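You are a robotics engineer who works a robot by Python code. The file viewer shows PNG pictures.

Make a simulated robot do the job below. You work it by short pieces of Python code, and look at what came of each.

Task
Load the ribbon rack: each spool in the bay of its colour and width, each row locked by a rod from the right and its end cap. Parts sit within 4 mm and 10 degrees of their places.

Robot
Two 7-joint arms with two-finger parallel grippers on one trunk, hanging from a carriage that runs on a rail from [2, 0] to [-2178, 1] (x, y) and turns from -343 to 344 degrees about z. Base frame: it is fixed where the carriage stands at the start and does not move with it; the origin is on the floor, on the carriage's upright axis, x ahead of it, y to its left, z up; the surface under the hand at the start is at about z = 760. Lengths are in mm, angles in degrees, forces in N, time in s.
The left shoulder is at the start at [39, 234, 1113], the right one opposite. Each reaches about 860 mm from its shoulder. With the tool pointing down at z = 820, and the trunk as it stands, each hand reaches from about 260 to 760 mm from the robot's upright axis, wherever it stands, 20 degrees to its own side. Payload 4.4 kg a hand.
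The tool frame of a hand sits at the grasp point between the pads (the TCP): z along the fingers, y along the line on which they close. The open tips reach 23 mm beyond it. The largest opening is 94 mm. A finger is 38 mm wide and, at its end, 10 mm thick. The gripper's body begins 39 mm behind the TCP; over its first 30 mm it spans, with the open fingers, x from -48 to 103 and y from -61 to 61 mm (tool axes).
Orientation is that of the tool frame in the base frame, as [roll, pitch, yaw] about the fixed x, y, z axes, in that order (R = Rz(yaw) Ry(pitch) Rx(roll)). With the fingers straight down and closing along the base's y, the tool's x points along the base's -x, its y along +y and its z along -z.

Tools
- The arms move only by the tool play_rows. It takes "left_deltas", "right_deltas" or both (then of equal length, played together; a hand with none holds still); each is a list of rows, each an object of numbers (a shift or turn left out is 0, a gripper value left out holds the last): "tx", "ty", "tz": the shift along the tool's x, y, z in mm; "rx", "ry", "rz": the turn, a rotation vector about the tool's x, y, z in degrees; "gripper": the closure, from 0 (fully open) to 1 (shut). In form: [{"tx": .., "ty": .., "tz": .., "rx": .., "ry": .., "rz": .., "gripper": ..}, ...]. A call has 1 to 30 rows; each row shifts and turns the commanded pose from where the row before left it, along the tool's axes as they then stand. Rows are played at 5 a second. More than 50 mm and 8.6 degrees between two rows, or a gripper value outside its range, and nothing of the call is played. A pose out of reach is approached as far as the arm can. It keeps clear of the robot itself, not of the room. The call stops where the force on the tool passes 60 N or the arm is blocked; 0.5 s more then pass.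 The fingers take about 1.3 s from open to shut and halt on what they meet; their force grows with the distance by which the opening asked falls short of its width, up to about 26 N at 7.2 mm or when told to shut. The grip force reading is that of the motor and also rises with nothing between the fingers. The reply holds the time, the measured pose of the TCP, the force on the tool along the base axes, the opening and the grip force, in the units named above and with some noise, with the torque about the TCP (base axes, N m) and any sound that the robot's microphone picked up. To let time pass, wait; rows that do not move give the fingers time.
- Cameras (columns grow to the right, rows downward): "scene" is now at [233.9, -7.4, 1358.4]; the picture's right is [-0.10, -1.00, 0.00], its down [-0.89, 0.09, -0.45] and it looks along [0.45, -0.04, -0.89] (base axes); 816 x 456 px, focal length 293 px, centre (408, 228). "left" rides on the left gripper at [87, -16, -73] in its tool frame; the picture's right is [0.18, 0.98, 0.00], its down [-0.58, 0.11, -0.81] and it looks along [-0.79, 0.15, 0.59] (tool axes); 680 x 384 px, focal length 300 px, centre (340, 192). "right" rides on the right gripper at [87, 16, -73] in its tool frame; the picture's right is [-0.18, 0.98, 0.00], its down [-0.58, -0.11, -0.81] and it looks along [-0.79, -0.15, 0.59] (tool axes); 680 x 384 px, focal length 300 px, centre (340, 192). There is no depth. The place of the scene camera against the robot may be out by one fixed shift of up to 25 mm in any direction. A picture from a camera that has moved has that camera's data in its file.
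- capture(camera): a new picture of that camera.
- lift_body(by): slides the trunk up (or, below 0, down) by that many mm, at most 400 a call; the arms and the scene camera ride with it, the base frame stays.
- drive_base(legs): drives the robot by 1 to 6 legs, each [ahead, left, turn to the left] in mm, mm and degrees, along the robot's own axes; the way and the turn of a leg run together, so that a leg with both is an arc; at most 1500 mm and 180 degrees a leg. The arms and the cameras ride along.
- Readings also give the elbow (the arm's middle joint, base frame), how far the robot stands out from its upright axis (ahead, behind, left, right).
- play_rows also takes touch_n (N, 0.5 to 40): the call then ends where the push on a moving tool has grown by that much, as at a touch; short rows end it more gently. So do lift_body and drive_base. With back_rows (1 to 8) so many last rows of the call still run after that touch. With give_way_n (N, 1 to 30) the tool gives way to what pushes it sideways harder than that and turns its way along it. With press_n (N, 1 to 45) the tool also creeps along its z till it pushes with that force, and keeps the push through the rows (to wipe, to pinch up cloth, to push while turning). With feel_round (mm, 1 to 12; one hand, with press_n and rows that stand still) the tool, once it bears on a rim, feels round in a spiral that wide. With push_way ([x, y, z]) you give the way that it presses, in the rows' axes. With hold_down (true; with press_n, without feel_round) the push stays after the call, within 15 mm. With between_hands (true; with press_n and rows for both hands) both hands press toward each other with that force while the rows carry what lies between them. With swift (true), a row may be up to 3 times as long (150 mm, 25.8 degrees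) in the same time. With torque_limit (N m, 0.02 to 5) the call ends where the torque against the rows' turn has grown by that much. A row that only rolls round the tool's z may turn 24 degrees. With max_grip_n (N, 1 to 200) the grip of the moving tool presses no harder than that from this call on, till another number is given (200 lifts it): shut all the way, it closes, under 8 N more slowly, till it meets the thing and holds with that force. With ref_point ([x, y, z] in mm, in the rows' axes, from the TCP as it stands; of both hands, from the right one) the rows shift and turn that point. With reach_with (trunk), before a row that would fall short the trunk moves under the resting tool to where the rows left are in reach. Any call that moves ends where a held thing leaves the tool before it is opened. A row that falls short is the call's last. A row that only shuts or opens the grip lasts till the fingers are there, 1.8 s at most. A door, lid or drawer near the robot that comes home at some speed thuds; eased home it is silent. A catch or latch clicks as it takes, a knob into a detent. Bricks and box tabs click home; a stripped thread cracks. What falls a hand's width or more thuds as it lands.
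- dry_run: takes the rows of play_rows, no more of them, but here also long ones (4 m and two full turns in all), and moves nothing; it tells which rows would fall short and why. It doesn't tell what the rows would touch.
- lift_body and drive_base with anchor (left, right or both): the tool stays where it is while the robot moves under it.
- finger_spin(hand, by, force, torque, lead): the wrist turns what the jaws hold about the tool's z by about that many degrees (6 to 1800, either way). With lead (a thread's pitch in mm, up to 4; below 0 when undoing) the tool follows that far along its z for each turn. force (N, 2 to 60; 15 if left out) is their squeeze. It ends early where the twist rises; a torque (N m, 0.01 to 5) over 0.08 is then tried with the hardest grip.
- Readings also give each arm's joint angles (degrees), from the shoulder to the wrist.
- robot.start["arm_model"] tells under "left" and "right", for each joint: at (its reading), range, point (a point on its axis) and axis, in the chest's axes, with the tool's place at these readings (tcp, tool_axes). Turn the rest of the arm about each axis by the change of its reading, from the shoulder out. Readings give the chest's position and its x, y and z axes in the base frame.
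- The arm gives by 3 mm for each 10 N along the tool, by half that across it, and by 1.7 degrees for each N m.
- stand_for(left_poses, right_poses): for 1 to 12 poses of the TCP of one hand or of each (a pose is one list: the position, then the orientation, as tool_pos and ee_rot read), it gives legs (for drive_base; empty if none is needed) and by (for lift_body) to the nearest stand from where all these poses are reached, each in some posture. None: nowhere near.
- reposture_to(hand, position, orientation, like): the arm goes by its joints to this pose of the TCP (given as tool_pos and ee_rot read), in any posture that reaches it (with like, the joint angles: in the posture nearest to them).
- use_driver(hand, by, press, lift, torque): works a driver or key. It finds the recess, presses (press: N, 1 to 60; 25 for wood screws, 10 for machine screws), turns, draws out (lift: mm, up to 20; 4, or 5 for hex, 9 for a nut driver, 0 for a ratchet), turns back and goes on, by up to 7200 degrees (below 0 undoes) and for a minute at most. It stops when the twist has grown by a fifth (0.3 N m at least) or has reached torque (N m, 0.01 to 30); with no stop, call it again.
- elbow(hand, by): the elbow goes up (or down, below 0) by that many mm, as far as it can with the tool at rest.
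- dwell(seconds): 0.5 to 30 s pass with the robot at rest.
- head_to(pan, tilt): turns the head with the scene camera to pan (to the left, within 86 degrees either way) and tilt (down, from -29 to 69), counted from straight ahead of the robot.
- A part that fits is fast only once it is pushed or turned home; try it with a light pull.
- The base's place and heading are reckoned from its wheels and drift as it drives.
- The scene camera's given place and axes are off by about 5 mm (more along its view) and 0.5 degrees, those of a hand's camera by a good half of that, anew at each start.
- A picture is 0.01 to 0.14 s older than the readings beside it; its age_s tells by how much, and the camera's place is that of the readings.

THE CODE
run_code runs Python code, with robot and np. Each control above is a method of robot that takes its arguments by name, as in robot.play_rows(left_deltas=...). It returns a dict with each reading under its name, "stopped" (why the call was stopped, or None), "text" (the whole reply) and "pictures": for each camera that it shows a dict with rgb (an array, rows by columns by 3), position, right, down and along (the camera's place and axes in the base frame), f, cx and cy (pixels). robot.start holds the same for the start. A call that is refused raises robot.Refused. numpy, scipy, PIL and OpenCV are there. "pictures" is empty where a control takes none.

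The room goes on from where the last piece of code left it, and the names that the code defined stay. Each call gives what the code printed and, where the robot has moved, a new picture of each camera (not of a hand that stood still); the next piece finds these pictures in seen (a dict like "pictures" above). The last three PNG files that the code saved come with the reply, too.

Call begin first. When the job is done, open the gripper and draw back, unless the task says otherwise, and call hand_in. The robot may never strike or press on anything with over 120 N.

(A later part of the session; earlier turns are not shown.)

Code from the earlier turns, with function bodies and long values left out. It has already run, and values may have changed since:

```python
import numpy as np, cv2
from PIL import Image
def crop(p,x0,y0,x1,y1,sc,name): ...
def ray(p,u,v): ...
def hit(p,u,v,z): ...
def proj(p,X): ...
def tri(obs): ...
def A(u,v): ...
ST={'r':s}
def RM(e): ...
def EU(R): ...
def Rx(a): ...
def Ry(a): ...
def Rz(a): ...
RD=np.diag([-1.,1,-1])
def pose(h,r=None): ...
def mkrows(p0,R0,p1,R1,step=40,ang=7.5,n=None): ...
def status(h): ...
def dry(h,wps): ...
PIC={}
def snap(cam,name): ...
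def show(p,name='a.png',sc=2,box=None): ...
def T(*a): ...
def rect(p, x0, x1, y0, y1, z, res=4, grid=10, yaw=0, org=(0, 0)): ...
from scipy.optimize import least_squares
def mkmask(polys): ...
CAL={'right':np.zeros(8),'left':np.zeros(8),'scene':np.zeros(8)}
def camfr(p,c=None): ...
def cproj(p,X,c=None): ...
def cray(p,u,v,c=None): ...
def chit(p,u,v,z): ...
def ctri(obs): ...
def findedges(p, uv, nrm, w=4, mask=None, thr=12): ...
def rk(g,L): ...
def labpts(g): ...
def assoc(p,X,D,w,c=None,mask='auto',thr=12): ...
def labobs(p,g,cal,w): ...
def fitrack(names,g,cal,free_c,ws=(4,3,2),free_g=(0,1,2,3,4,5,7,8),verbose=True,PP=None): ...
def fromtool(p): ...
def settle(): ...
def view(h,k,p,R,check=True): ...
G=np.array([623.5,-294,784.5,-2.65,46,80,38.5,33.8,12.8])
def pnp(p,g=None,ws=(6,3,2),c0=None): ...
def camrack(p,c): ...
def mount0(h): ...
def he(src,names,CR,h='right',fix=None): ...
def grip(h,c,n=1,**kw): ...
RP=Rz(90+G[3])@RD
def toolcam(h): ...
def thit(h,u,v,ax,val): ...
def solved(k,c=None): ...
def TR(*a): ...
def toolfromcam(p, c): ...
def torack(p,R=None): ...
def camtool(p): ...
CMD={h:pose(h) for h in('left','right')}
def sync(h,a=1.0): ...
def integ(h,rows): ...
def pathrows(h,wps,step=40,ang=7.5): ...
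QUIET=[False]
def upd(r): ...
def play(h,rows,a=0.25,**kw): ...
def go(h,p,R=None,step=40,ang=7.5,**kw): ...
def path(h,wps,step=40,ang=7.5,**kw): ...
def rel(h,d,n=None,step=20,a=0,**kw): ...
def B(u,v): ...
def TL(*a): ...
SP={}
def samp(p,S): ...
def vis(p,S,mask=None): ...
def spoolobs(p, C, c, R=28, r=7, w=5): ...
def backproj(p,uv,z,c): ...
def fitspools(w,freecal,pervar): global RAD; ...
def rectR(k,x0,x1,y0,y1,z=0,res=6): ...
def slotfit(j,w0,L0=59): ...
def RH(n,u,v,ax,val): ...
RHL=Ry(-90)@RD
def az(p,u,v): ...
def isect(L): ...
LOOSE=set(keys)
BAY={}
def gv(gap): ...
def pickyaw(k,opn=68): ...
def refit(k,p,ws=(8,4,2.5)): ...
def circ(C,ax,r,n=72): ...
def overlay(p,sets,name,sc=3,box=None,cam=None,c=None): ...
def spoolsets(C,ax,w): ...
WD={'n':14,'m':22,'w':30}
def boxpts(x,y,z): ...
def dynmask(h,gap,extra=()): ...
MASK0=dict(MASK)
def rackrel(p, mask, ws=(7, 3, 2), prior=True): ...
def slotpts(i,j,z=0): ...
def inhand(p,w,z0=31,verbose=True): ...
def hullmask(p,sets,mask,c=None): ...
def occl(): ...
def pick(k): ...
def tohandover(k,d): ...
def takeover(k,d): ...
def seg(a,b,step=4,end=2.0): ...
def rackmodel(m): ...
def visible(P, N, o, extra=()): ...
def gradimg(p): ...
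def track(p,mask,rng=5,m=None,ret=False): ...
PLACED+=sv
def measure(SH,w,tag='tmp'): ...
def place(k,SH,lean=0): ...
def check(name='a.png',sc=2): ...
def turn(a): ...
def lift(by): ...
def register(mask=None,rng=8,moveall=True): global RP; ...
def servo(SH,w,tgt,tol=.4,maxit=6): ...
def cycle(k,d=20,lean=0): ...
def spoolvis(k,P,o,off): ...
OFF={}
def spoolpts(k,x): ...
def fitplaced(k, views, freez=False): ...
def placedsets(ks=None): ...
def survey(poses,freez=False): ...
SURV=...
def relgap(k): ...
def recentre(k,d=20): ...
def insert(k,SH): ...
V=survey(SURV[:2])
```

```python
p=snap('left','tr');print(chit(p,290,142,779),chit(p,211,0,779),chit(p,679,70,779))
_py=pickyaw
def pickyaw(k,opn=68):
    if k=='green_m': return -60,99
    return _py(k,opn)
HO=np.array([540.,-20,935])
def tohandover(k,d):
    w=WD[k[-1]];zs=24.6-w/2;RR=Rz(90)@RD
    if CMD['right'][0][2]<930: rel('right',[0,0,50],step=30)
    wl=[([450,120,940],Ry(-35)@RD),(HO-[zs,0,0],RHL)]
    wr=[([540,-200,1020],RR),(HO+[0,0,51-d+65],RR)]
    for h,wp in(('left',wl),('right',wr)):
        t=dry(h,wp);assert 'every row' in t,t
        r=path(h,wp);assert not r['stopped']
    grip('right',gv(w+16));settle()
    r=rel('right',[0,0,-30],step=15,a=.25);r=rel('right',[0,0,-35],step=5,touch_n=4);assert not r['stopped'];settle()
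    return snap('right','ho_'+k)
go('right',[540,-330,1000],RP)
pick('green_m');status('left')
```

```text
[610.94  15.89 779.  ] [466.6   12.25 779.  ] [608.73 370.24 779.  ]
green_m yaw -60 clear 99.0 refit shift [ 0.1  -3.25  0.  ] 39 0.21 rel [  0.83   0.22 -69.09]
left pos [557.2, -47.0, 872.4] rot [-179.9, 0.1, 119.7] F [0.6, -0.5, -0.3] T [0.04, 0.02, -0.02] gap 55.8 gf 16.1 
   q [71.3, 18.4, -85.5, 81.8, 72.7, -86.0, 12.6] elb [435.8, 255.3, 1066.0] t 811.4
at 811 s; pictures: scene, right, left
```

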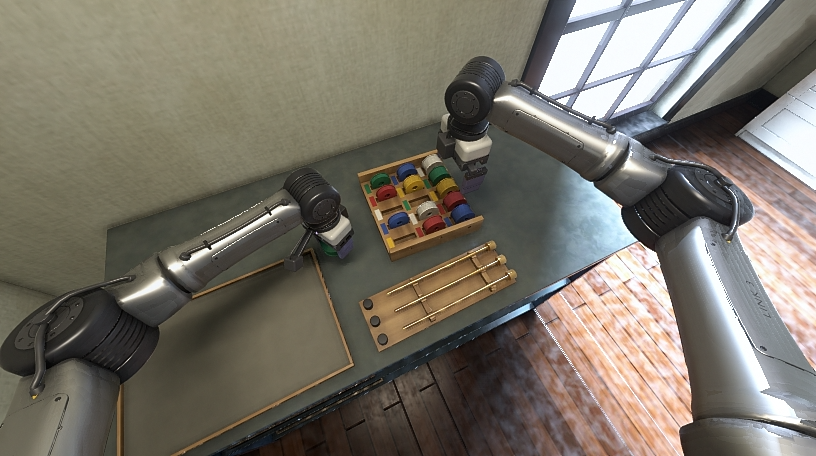

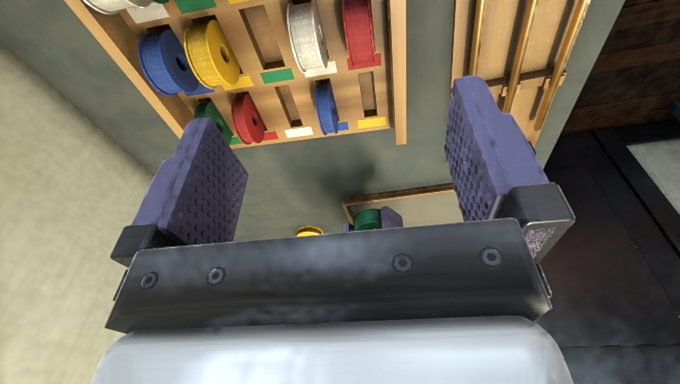

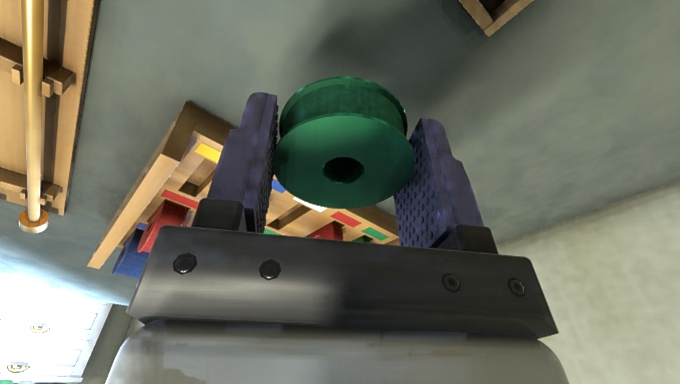

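```python
QUIET[0]=True
k='green_m';tohandover(k,20);SH=takeover(k,20);SH[1]=-.65;place(k,SH)
QUIET[0]=False
cycle('white_n');check()
```

```text
right gap 22.1 F [2.3, 0.1, 0.1]
  in hand [-0.8 33.3] 20 0.09
   high [-0.06 -1.63 -1.55] 215 0.13
   servo [-0.52 -1.04 31.56] ax [ 0.2  -0.17] 217 0.17
   servo [-0.55 -1.15 31.56] ax [ 0.19 -0.16] 217 0.16
   servo [-0.06  0.28 31.36] ax [ 0.2  -0.16] 210 0.17
  seated [-0.04  0.72 14.04] True [0.0, -0.3, 0.3]
white_n yaw 0 clear 99.0 refit shift [0.92 0.82 0.  ] 43 0.08 rel [ -0.64   3.38 -77.42]
  right gap 13.9 F [-3.5, -0.3, 0.0]
  in hand [-0.34 28.25] 18 0.12
   high [ 0.48 -1.07  0.61] 156 0.14
   servo [-0.3  -0.49 32.77] ax [-0.17 -0.16] 165 0.17
  seated [-0.55 -0.23 13.79] True [-0.4, -0.1, 1.2]
white_n done at 899.5
check 140 0.11795270139681695
at 900 s; pictures: scene, right, left, a.png
```

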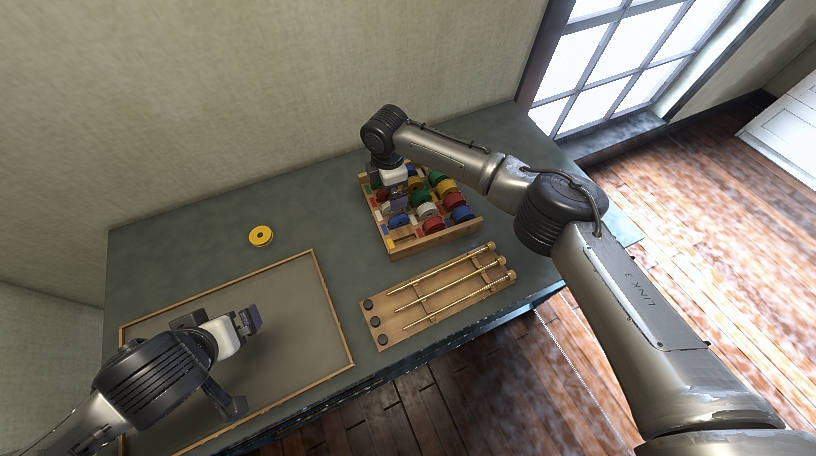

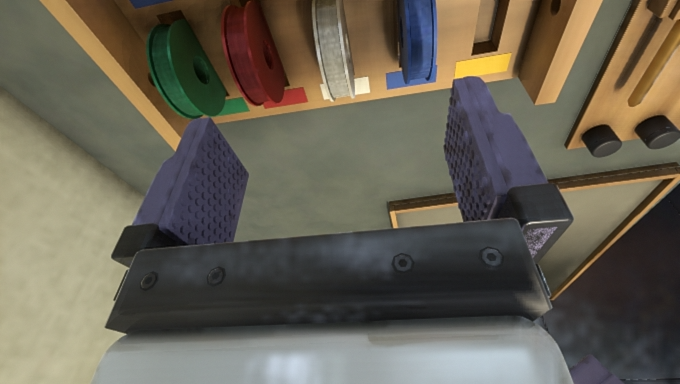

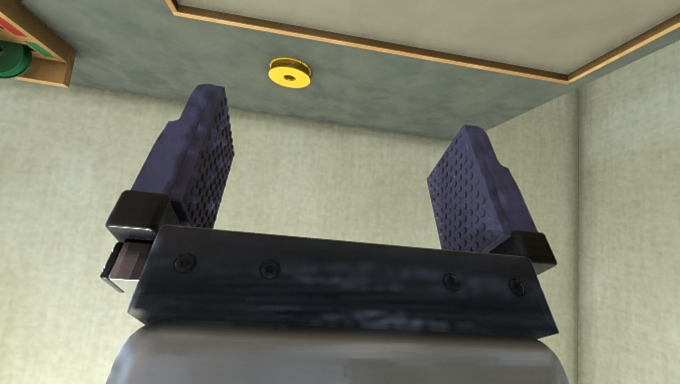

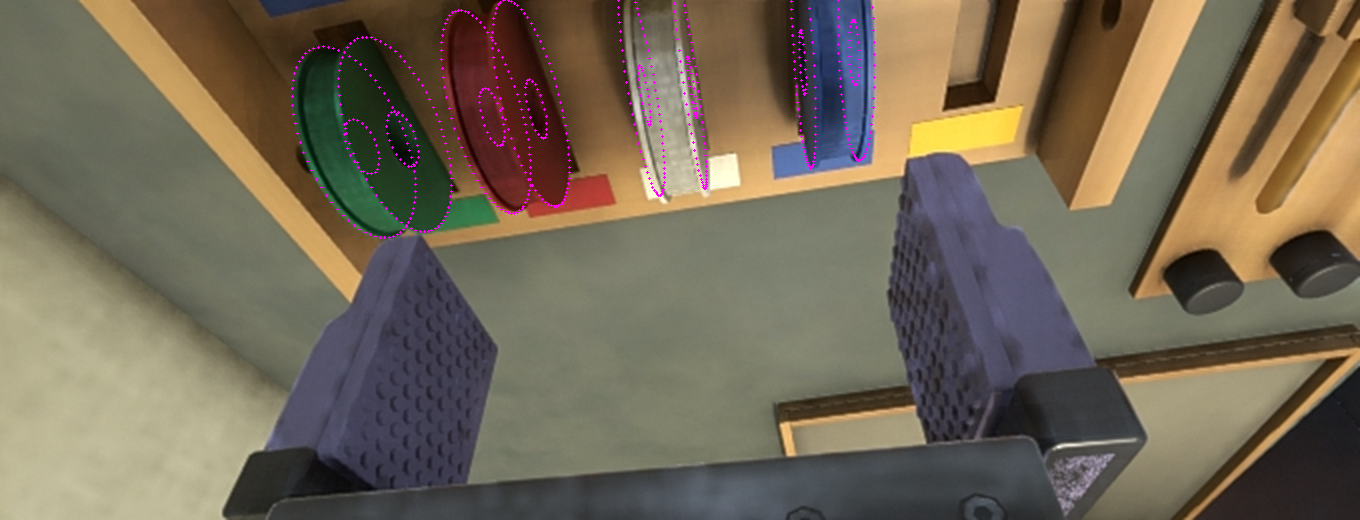

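```python
cycle('yellow_n')
SURV=[([-10,50,150],Rz(45)@Ry(12)@RD),([-60,50,150],Rz(0)@Ry(12)@RD),([-130,40,140],Rz(0)@Ry(12)@RD),([-130,-45,140],Rz(0)@Ry(12)@RD),([-60,-50,150],Rz(0)@Ry(12)@RD),([-10,-70,150],Rz(45)@Ry(12)@RD),([-70,-70,150],Rz(60)@Ry(12)@RD)]
V=survey(SURV);overlay(V[2][0],placedsets(),'b.png',2,(0,0,680,260),c=V[2][1]);overlay(V[3][0],placedsets(),'a.png',2,(0,0,680,260),c=V[3][1])
```

```text
yellow_n yaw 0 clear 99.0 refit shift [ 0.75 -1.    0.  ] 50 0.11 rel [  0.41   0.51 -73.64]
  right gap 13.9 F [-0.1, 0.0, -0.5]
  in hand [-1.77 29.62] 18 0.1
   high [ 0.19 -0.58  1.27] 126 0.15
   servo [-0.95 -1.2  33.83] ax [ 0.31 -0.31] 99 0.19
   servo [ 0.04 -0.12 32.14] ax [ 0.33 -0.31] 93 0.18
  seated [ 0.26 -0.49 14.17] True [0.5, 0.1, -0.1]
yellow_n done at 948.6
view 263 0.13
view 273 0.17
view 285 0.16
view 222 0.15
view 149 0.14
view 196 0.13
view 154 0.2
yellow_w (0, -1) [-0.51 -0.97] 344 0.31
red_w (-1, -1) [-0.54 -0.45] 354 0.29
green_w (1, -1) [-0.37  0.96] 255 0.3
blue_w (-2, -1) [ 0.03 -0.45] 282 0.29
white_w (2, -1) [-0.66  0.7 ] 186 0.27
blue_m (2, 0) [ 0.06 -0.23] 288 0.2
yellow_m (1, 0) [ 1.06 -0.75] 430 0.35
red_m (-2, 0) [0.37 0.77] 393 0.34
white_m (-1, 0) [-0.09 -1.9 ] 479 0.3
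green_n (2, 1) [-0.85 -0.28] 213 0.29
red_n (1, 1) [ 0.49 -2.01] 290 0.33
blue_n (-1, 1) [ 0.35 -1.18] 484 0.27
green_m (0, 0) [-0.35 -3.63] 533 0.28
white_n (0, 1) [-0.54  2.58] 366 0.27
yellow_n (-2, 1) [ 0.05 -3.25] 280 0.34
at 962 s; pictures: scene, right, b.png, a.png
```

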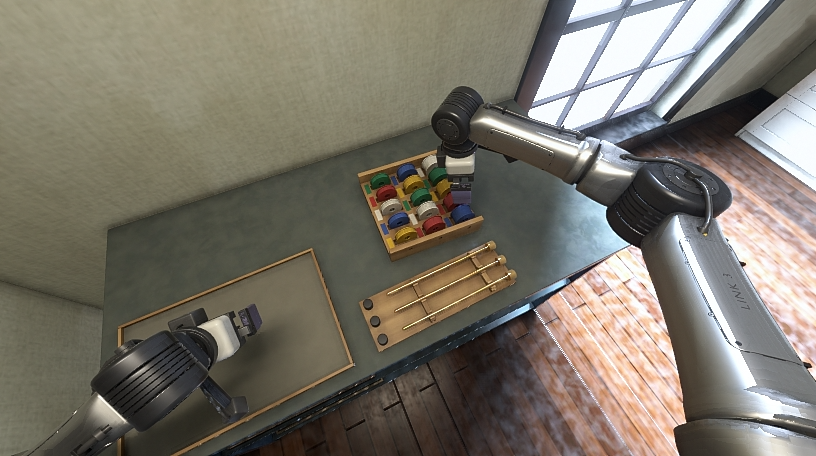

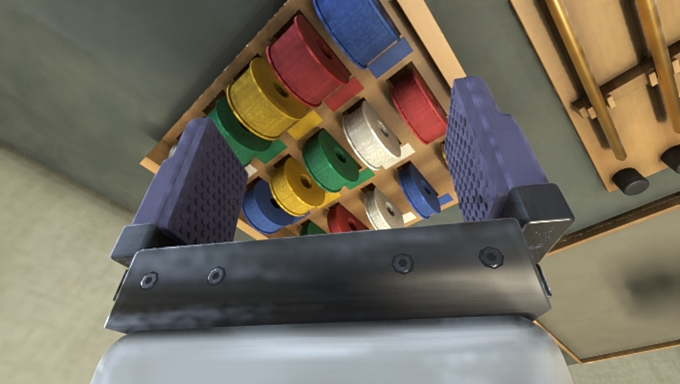

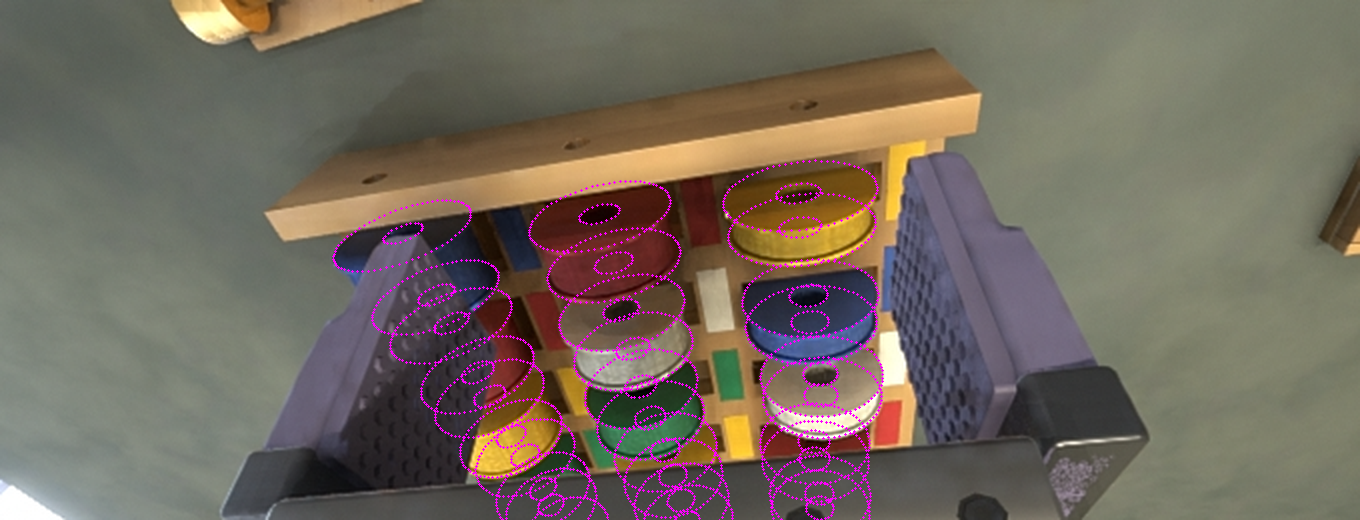

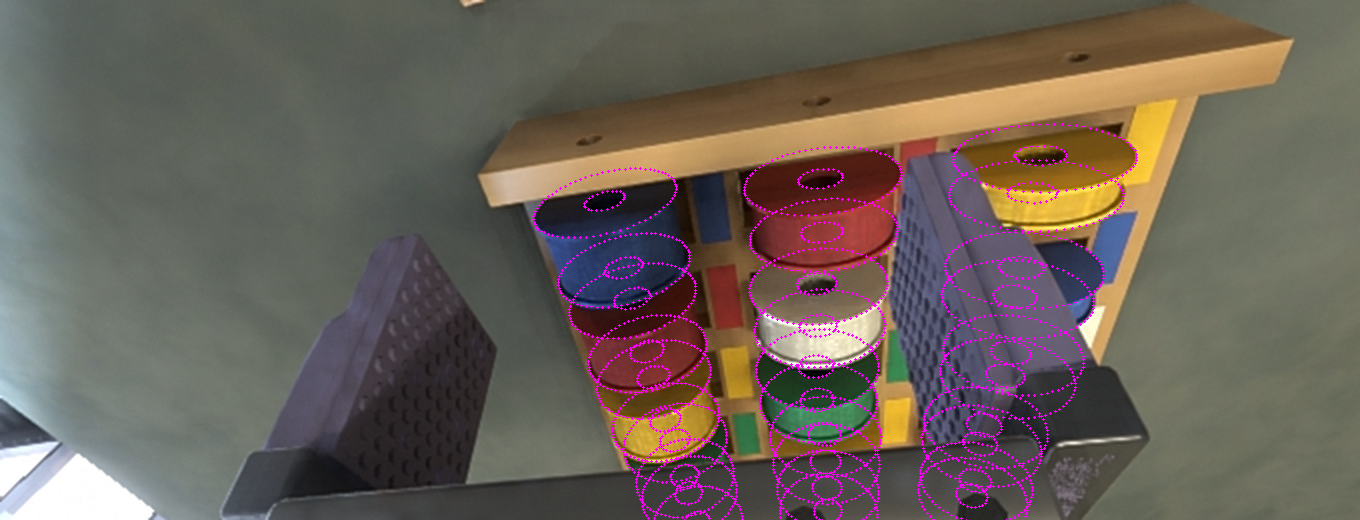

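```python
QUIET[0]=True
for k in('green_m','white_m','yellow_n','white_n','red_n'):
    print(k);recentre(k)
QUIET[0]=False
V=survey(SURV);overlay(V[2][0],placedsets(),'b.png',2,(0,0,680,260),c=V[2][1])
```

```text
green_m
  over [ 1.58 -0.2  -5.96]
  over [ 0.02  0.48 -1.25]
  gap 21.9 [0.0, -0.1, 0.4]
  in hand [-1.62 31.02] 20 0.14
  mid [ 0.64  2.37 -0.45]
  mid [ 0.    0.36 -0.16]
  seated [ 1.   -0.41 13.63] [0.6, -0.2, -0.1]
white_m
  over [ 2.99  0.07 -8.5 ]
  over [-1.25 -0.78 -1.69]
  over [ 0.66  0.1  -0.24]
  gap 21.9 [-0.5, -1.0, 0.0]
  in hand [-0.42 29.52] 20 0.1
  mid [ 0.52  2.44 -0.55]
  mid [ 0.49 -0.23  0.13]
  seated [ 0.47  0.76 14.72] [0.2, -0.8, 0.6]
yellow_n
  over [ 1.39  2.77 -6.38]
  over [-0.07 -0.33 -1.92]
  gap 13.9 [-0.1, -0.4, -1.5]
  in hand [ 0.43 30.66] 19 0.14
  mid [-0.92  2.92 -0.1 ]
  mid [-0.08  0.94 -0.03]
  mid [ 0.56 -0.46  0.09]
  seated [ 0.49  0.36 13.47] [-0.8, -0.3, -1.5]
white_n
  over [ 2.67 -0.36 -7.98]
  over [ 0.7   0.41 -0.79]
  gap 13.7 [-0.1, -0.4, 0.3]
  in hand [ 0.6  30.78] 19 0.11
  mid [ 0.86 -2.09 -0.3 ]
  mid [ 0.36 -0.76 -0.22]
  mid [ 0.78  0.25 -0.09]
  seated [ 0.2  -0.35 13.63] [-0.3, -0.3, -0.4]
red_n
  over [ 1.79 -1.61 -8.47]
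  over [ 0.18  0.23 -1.58]
  gap 13.9 [-0.2, -0.6, 0.0]
  in hand [-1.34 30.69] 19 0.12
  mid [0.11 1.69 0.89]
  mid [-0.3   0.62 -0.11]
  seated [ 0.78 -0.72 13.02] [0.1, -0.4, 0.1]
view 258 0.14
view 273 0.15
view 294 0.17
view 223 0.16
view 176 0.14
view 213 0.16
view 154 0.22
yellow_w (0, -1) [-0.47 -0.94] 347 0.31
red_w (-1, -1) [-0.5  -0.47] 356 0.3
green_w (1, -1) [-0.36  0.99] 263 0.31
blue_w (-2, -1) [ 0.04 -0.56] 285 0.28
white_w (2, -1) [-0.63  0.77] 188 0.3
blue_m (2, 0) [ 0.1  -0.22] 287 0.19
yellow_m (1, 0) [ 1.1 -0.7] 426 0.35
red_m (-2, 0) [0.39 0.76] 390 0.35
green_n (2, 1) [-0.83 -0.29] 210 0.27
blue_n (-1, 1) [ 0.37 -1.23] 478 0.27
green_m (0, 0) [ 0.74 -0.34] 534 0.33
white_m (-1, 0) [ 0.61 -2.2 ] 472 0.32
yellow_n (-2, 1) [0.51 0.33] 283 0.3
white_n (0, 1) [ 0.42 -2.49] 365 0.28
red_n (1, 1) [ 0.32 -1.53] 293 0.3
at 1074 s; pictures: scene, b.png
```

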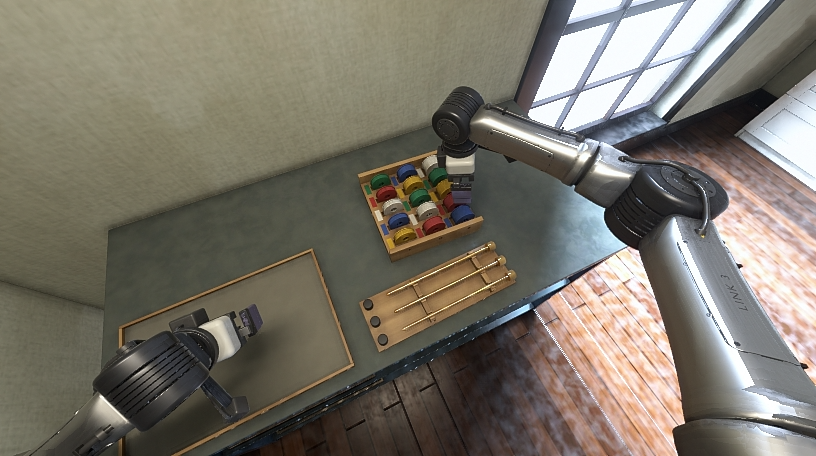

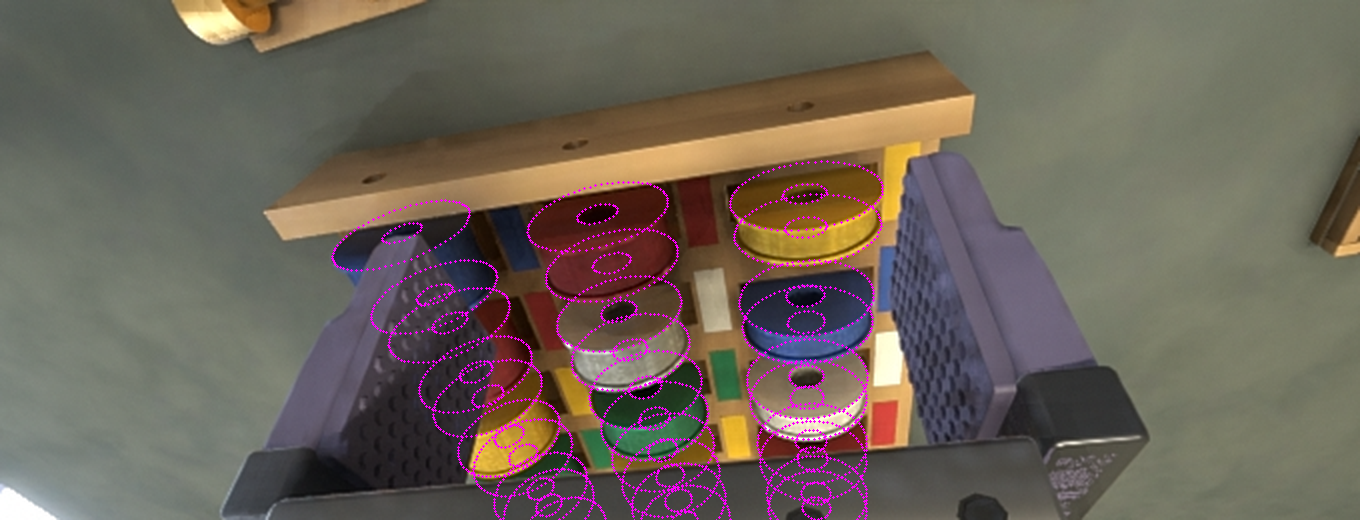

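```python
def view(h,k,p,R):
    t=dry(h,[(p,R)])
    if 'every row' not in t: print(k,t);return None
    go(h,p,R);settle();q=snap(h,k)
    c,n,e=track(q,MASK0[h]);q['c']=c;q['n']=n;print(k,n,round(e,2),c[:6]-CAL[h][:6]);return q
go('right',[450,-330,930],Rz(30)@RD)
view('right','b1',[390,-370,880],Ry(15)@RD)
view('right','b2',[400,-400,870],Rz(60)@Ry(5)@RD)
view('right','b3',[400,-340,860],Rz(-30)@Ry(5)@RD)
view('right','b4',[390,-170,880],Ry(15)@RD)
view('right','b5',[400,-150,860],Rz(-20)@Ry(5)@RD)
show(PIC['b1'],'a.png',2,(0,0,680,260));show(PIC['b2'],'b.png',2,(0,0,680,260));show(PIC['b3'],'c.png',2,(0,0,680,260))
```

```text
b1 44 0.23 [ 0.09 -0.04  0.03 -0.51 -0.11  0.59]
b2 41 0.24 [ 0.03  0.02  0.01 -0.86 -0.32  0.51]
b3 131 0.18 [ 0.04 -0.07  0.1   0.21 -1.27 -0.07]
b4 0 9.0 [0. 0. 0. 0. 0. 0.]
b5 19 0.11 [ 0.03 -0.01  0.05  0.53 -0.88 -0.66]
at 1088 s; pictures: scene, right, a.png, b.png, c.png
```

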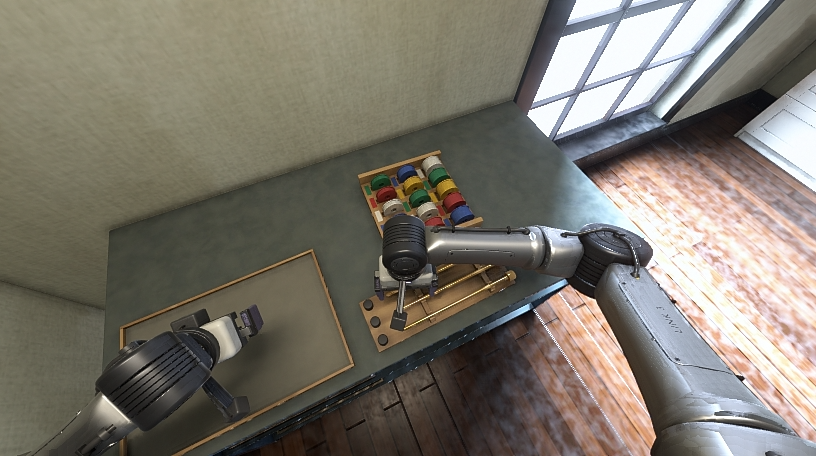

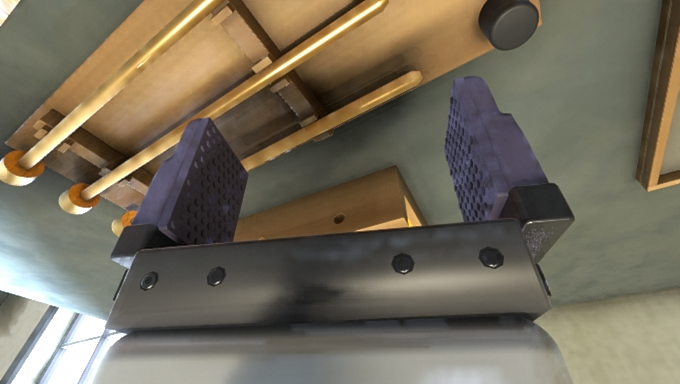

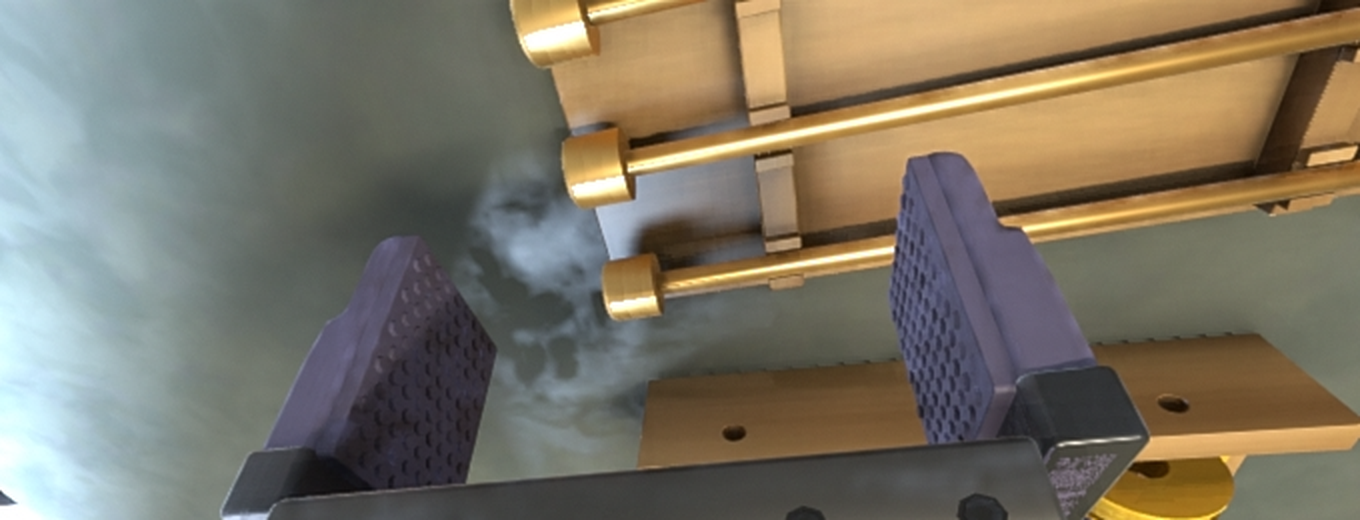

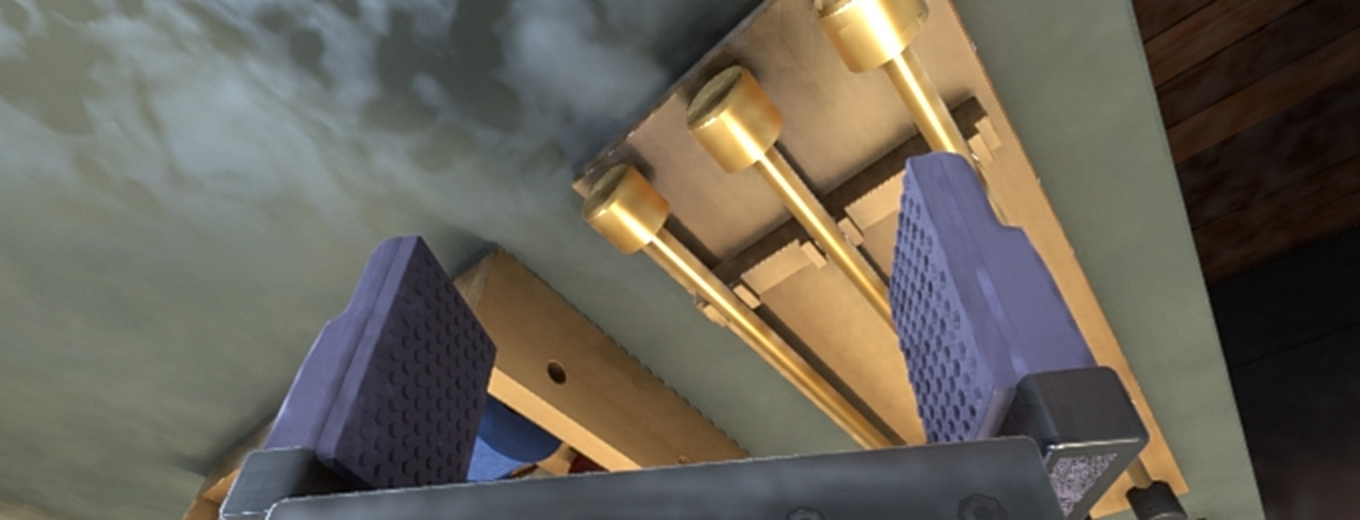

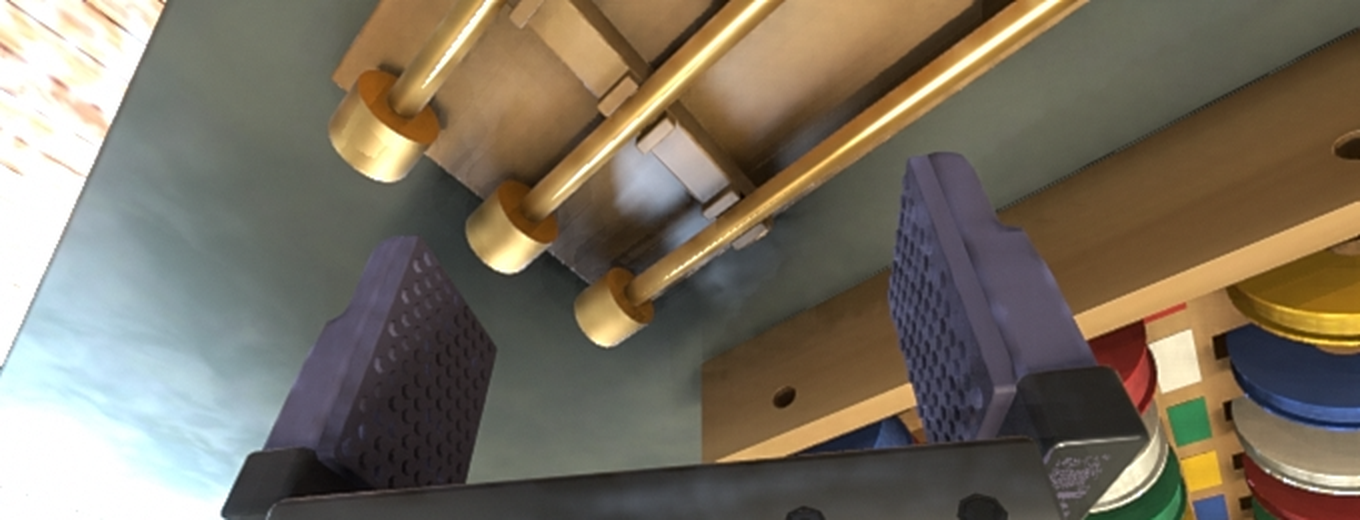

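```python
def fixed(p,c=None):
    c=p.get('c') if c is None else c
    o,Rc,f,k=camfr(p,c);q={a:p[a] for a in('rgb','cx','cy')};q['position']=o;q['right'],q['down'],q['along']=Rc.T;q['f']=f;q['cam']='raw';return q
FX={k:fixed(PIC[k]) for k in('b1','b2','b3','b4','b5')}
for k in('c1','c2','c3','r6','r5'): FX[k]=fixed(PIC[k],CAL['right'])
def TF(*a): return ctri([(FX[n],u/2,v/2) for n,u,v in a])
print('rootA',TF(('b1',660,286),('b3',634,294)));print('rootB',TF(('b1',626,161),('b3',532,210)));print('rootC',TF(('b1',586,10),('b3',403,103)))
print('post A near',TF(('b1',783,243),('b2',747,296),('b3',721,205)))
print('post B far',TF(('b1',774,162),('b2',813,255),('b3',655,135)))
print('post B near',TF(('b1',769,115),('b2',850,231),('b3',617,96)))
print('tips',TF(('c2',485,187),('c3',557,219),('c1',620,273)),TF(('c2',662,154),('c3',692,195),('c1',699,172)),TF(('c2',850,119),('c3',832,172),('c1',812,31)))
print('caps top',TF(('c2',559,316),('c3',596,348),('c1',739,331)),TF(('c2',697,298),('c3',714,334),('c1',826,255)),TF(('c2',845,274),('c3',838,316)))
print('board corner',TF(('b2',573,185),('r5',352,106)),TF(('c1',1028,84),('c3',881,332)))
print('hole',rk(G,[-130,-80,13.7]),rk(G,[-130,0,13.7]),rk(G,[-130,80,13.7]))
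def frame(ax):
    ax=ax/np.linalg.norm(ax);a=np.cross([0,0,1],ax) if abs(ax[2])<.95 else np.array([1.,0,0]);a/=np.linalg.norm(a);return a,np.cross(ax,a)
def cylsil(o,C,ax,r,ts):
    v=o-C;v=v-(v@ax)*ax;d=np.linalg.norm(v);u=v/d;w=np.cross(ax,u);ca=min(r/d,1);sa=np.sqrt(1-ca*ca)
    P=np.vstack([C+np.outer(ts,ax)+r*(ca*u+s_*sa*w) for s_ in(1,-1)]);return P,np.tile(ax,(len(P),1))
def rimarc(o,C,ax,r,outward,n=16,half=1.2):
    # rim points that lie on the outline: the near half if the end face is turned away, else the far half
    v=o-C;faces=(v@ax)*outward>0;v=v-(v@ax)*ax;u=v/np.linalg.norm(v);w=np.cross(ax,u);t=np.linspace(-half,half,n)+(np.pi if faces else 0)
    return C+r*(np.outer(np.cos(t),u)+np.outer(np.sin(t),w)),-np.outer(np.sin(t),u)+np.outer(np.cos(t),w)
def axof(yaw,pit): return np.array([np.cos(np.radians(yaw))*np.cos(np.radians(pit)),np.sin(np.radians(yaw))*np.cos(np.radians(pit)),np.sin(np.radians(pit))])
def rodmodel(o,C,ax,dim,t0=12,t1=None):
    rs,rkn,lk,L=dim
    S=[cylsil(o,C,ax,rs,np.arange(t0,t1 or 265,5.)),cylsil(o,C,ax,rkn,-np.linspace(.2,.8,6)*lk),rimarc(o,C,ax,rkn,1),rimarc(o,C-ax*lk,ax,rkn,-1)]
    return np.vstack([a for a,b in S]),np.vstack([b for a,b in S])
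def fitrods(X0,dim,views,ws=(5,3,2,1.5)):
    X0=np.array(X0,float);x=np.r_[X0.ravel(),dim[:3]];n=len(X0)
    def mdl(x,p):
        R_=[rodmodel(p['position'],x[5*i:5*i+3],axof(*x[5*i+3:5*i+5]),[*x[5*n:],dim[3]]) for i in range(n)]
        return np.vstack([a for a,b in R_]),np.vstack([b for a,b in R_])
    for w in ws:
        ob=[]
        for p in views:
            P,D=mdl(x,p);fr=(P-p['position'])@p['along']>30;P[~fr]=p['position']+p['along']*100+p['right']*500
            m,nn,ok=assoc(p,P,D,w,mask=MASK0['right'],thr=6);ob.append((m,nn,ok&fr))
        res=lambda x:np.concatenate([((cproj(p,mdl(x,p)[0][ok])-m[ok])*nn[ok]).sum(1) for p,(m,nn,ok) in zip(views,ob)])
        f=least_squares(res,x,loss='cauchy',f_scale=.6);x=f.x
    return x[:5*n].reshape(n,5),x[5*n:],len(f.fun),np.median(np.abs(f.fun)),[mdl(x,p)[0] for p in views]
```

```text
rootA (array([ 429.42, -384.65,  783.91]), [[-0.1, -0.5], [0.3, 0.5]])
rootB (array([ 385.64, -386.93,  781.64]), [[0.1, 0.8], [-0.5, -0.7]])
rootC (array([ 343.26, -388.33,  780.95]), [[-0.0, -0.3], [0.2, 0.2]])
post A near (array([ 419.78, -340.17,  784.88]), [[0.0, 0.6], [0.2, -0.2], [-0.1, -0.3]])
post B far (array([ 391.96, -340.93,  784.86]), [[0.1, 0.3], [0.5, -0.6], [0.4, 0.5]])
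post B near (array([ 377.98, -341.42,  784.75]), [[-0.1, 0.3], [0.5, -0.4], [0.4, 0.3]])
tips (array([ 422.67, -109.37,  785.97]), [[-1.6, -0.2], [0.8, -0.4], [0.7, 0.3]]) (array([ 378.86, -110.91,  787.09]), [[-1.5, -0.1], [0.8, -0.5], [0.7, 0.3]]) (array([ 337.25, -111.57,  787.02]), [[-0.9, 0.2], [0.5, -0.5], [0.6, 0.2]])
caps top (array([419.95, -64.4 , 788.34]), [[-1.4, 1.2], [0.5, -0.5], [0.4, -0.8]]) (array([378.42, -65.24, 789.03]), [[-1.3, 1.2], [0.2, -0.9], [0.9, -0.8]]) (array([336.61, -64.55, 785.62]), [[-0.9, 0.1], [0.8, -0.1]])
board corner (array([ 448.92, -401.79,  759.07]), [[0.7, -0.6], [0.2, 0.9]]) (array([319.57, -48.24, 767.38]), [[0.4, 0.0], [-0.2, -0.2]])
hole [ 490.74 -365.52  799.9 ] [ 494.03 -285.59  799.9 ] [ 497.33 -205.66  799.9 ]
at 1088 s; pictures: none, as the robot has not moved
```

```python
X0=[[427,-385,784.5,91.3,0],[385,-386,784.5,91.3,0],[343,-387,784.5,91.3,0]]
vs=[FX[k] for k in('b1','b2','b3','b5','b4')]
RODS,DIM,n,e,PP=fitrods(X0,[4,12,18,278],vs);print(RODS,DIM,n,e)
overlay(vs[0],[PP[0]],'a.png',3,(230,0,680,200));overlay(vs[2],[PP[2]],'b.png',3,(130,0,580,200));overlay(vs[3],[PP[3]],'c.png',2,(0,0,680,260))
```

```text
[[ 428.61 -384.98  784.79   91.21   -0.33]
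 [ 385.38 -386.05  784.67   91.39   -0.2 ]
 [ 343.44 -387.16  784.03   91.3    -3.14]] [ 4.08 10.84 17.53] 1236 0.30456080763489474
at 1088 s; pictures: a.png, b.png, c.png
```

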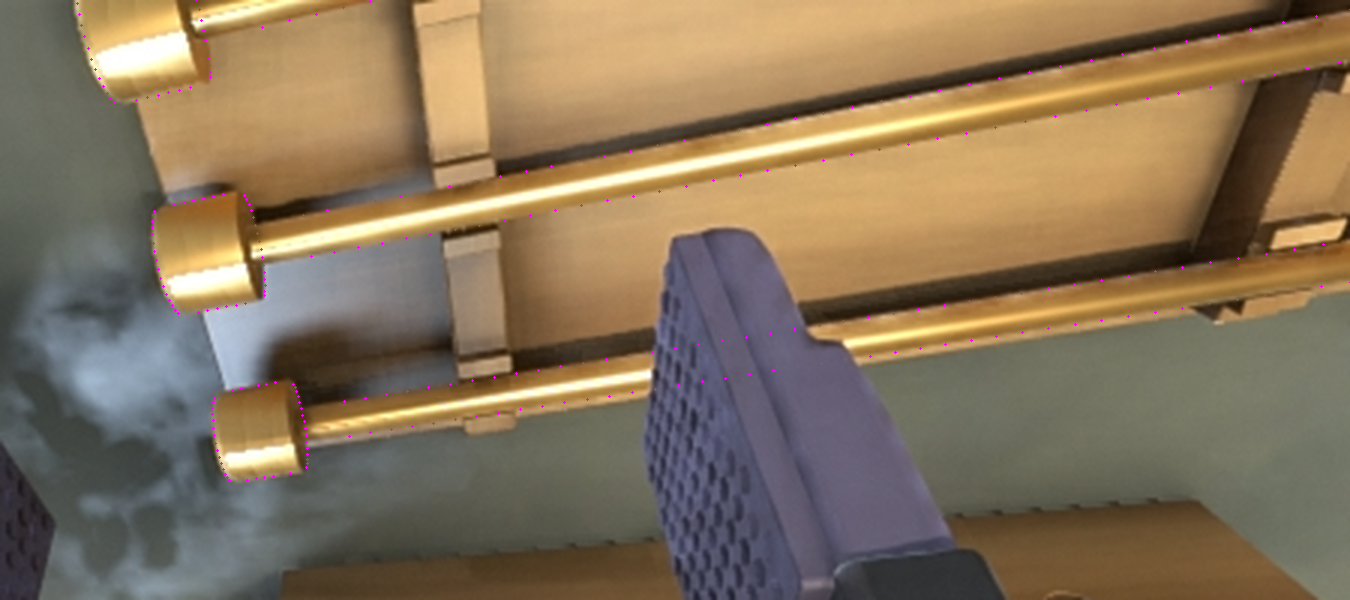

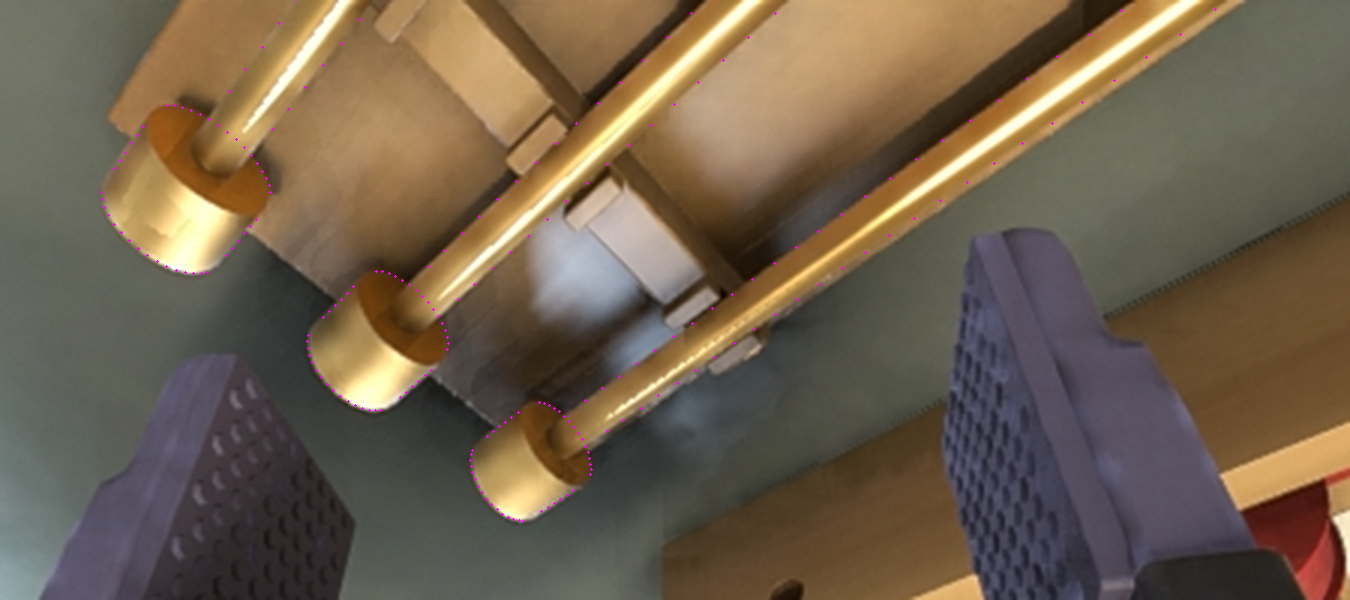

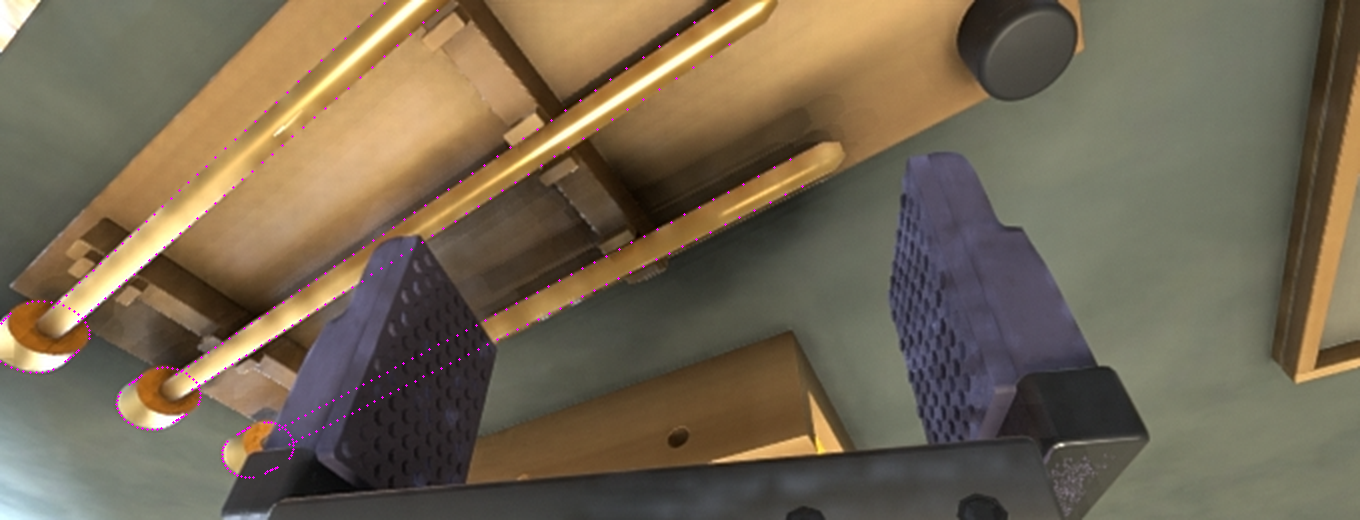

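```python
DIM=[4,11,18,276]
RODS[:,4]=0;RODS[:,2]=784.5;RODS[:,3]=91.3
def knobfit(p,X,mask,free=(0,1,3)):
    # X=[x,y,z,yaw,pitch] of the knob's face; p has its own pose
    x=np.array(X,float);free=list(free);o=camfr(p)[0];Rc=camfr(p)[1]
    for w in(7,4,2,1.5):
        P,D=rodmodel(o,x[:3],axof(*x[3:]),DIM,t0=4,t1=150);m,nn,ok=assoc(p,P,D,w,mask=mask,thr=6);ok&=(P-o)@Rc[:,2]>30
        def res(v):
            y=x.copy();y[free]=v;P,_=rodmodel(o,y[:3],axof(*y[3:]),DIM,t0=4,t1=150)
            return np.r_[((cproj(p,P[ok])-m[ok])*nn[ok]).sum(1),(v-np.array(X)[free])*.1]
        f=least_squares(res,x[free],loss='cauchy',f_scale=.7);x[free]=f.x
    return x,int(ok.sum()),np.median(np.abs(f.fun)),rodmodel(o,x[:3],axof(*x[3:]),DIM,t0=4,t1=150)[0]
def overknob(n):
    X=RODS[n];ax=axof(X[3],0);Kc=X[:3]-9*ax;R=Rz(X[3])@RD
    path('right',[([Kc[0],Kc[1],890],R),(Kc+[0,0,16+32],R)]);grip('right',gv(32));settle()
    p=snap('right','kn');x,n_,e,P=knobfit(p,X,dynmask('right',32));tp,tR=camtool(p)
    Kc=x[:3]-9*axof(x[3],0);d=tR.T@(Kc-tp);print('knob',x,n_,round(e,2),'in tool',d,'yaw in tool',np.degrees(np.arctan2((tR.T@axof(x[3],0))[1],-(tR.T@axof(x[3],0))[0])))
    overlay(p,[P],'a.png',3,(170,0,520,260));return d
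d=overknob(0);status('right')
```

```text
knob [ 428.64 -383.98  784.5    91.3     0.  ] 86 0.33 in tool [-1.22  0.11 48.81] yaw in tool 0.026201797863406248
right pos [429.6, -394.0, 833.7] rot [180.0, -0.1, -88.6] F [-0.3, -0.5, 0.4] T [0.02, 0.01, 0.02] gap 32.5 gf 0.0 
   q [63.1, 55.6, -84.8, 100.8, 71.7, -76.2, -54.0] elb [162.1, -559.8, 1081.8] t 1093.7
at 1094 s; pictures: scene, right, a.png
```

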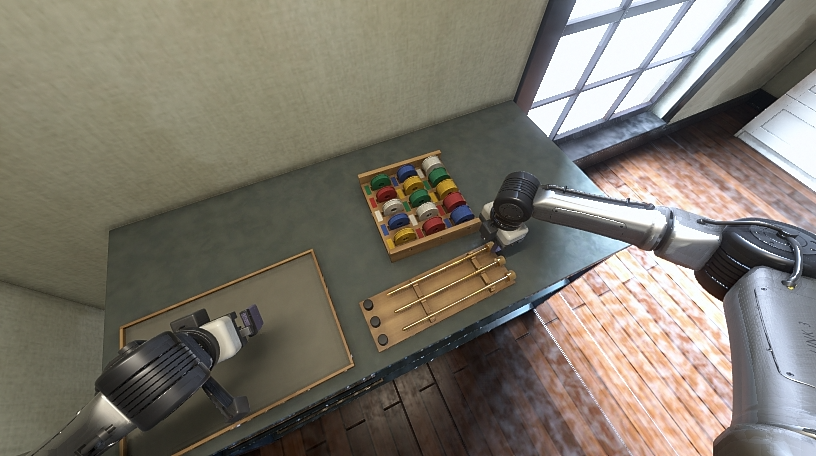

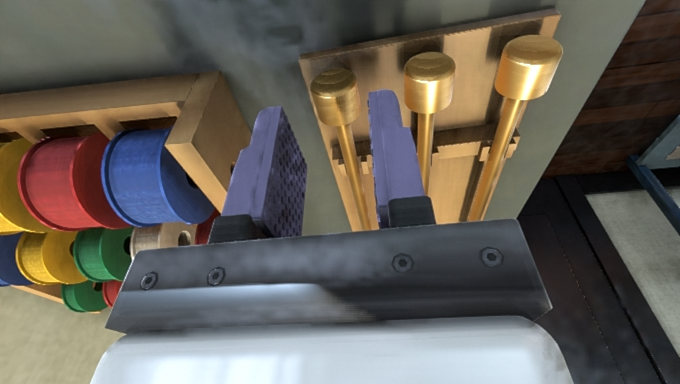

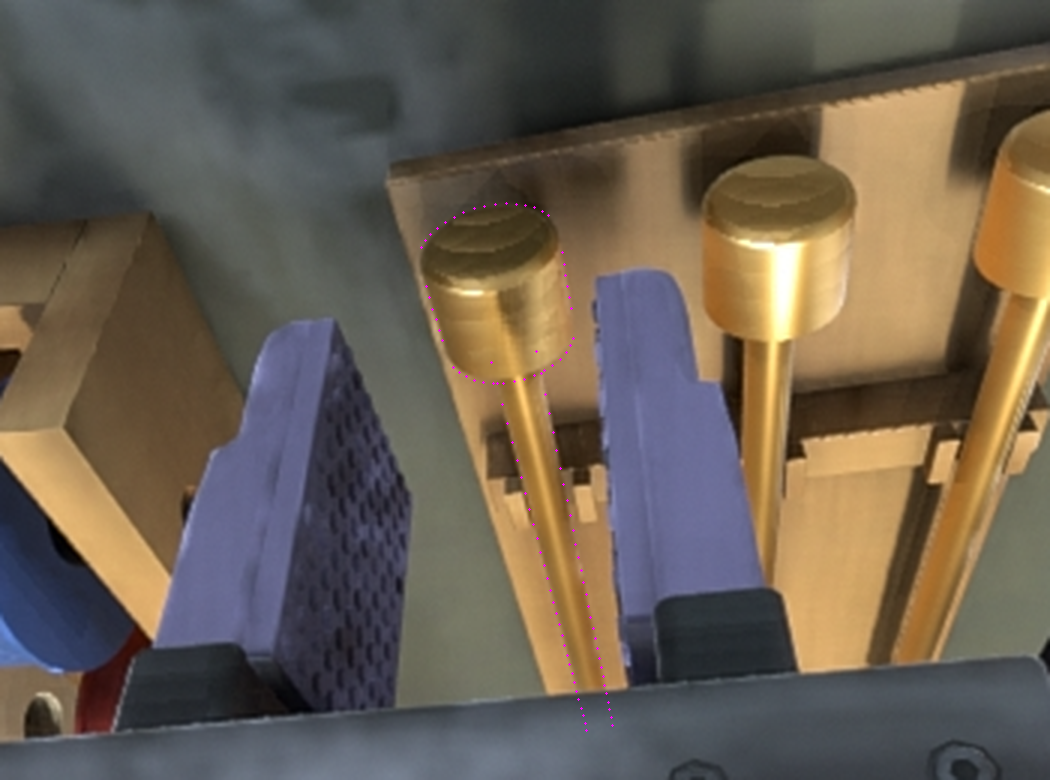

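```python
def ft(h,t=2.0):
    r=upd(robot.dwell(seconds=t));return np.array(r[h+'_force']),np.array(r[h+'_ft_torque'])
def gripknob(d):
    R=CMD['right'][1];rel('right',R@[d[0],d[1]+.65,12]);grip('right',gv(29))
    r=rel('right',[0,0,-(d[2]-16-12)],step=3,touch_n=3);assert not r['stopped']
    F0=ft('right');grip('right',1,max_grip_n=200);F1=ft('right');print('before',F0,'gripped',F1,'gap',ST['r']['right_finger_gap']);return F0
F0=gripknob(d);p0=snap('right','g0')
rel('right',[0,0,14],step=2);F1=ft('right',4);print(F1[0]-F0[0],F1[1]-F0[1]);p1=snap('right','g1')
upd(robot.dwell(seconds=8));p2=snap('right','g2');print(ft('right',3))
Image.fromarray(np.hstack([q['rgb'][60:250,270:420] for q in(p0,p1,p2)])).resize((1350,570),Image.LANCZOS).save('a.png')
show(snap('scene','s'),'b.png',4,(340,200,560,370))
```

```text
before (array([0.1, 0. , 0. ]), array([0.01, 0.02, 0.  ])) gripped (array([ 0.1, -0.4,  0. ]), array([ 0.01,  0.02, -0.02])) gap 20.6
[ 0.4  0.6 -0.3] [-0.05 -0.03 -0.01]
(array([-0.1, -0.3, -0.7]), array([-0.07,  0.  ,  0.01]))
at 1119 s; pictures: scene, right, a.png, b.png
```

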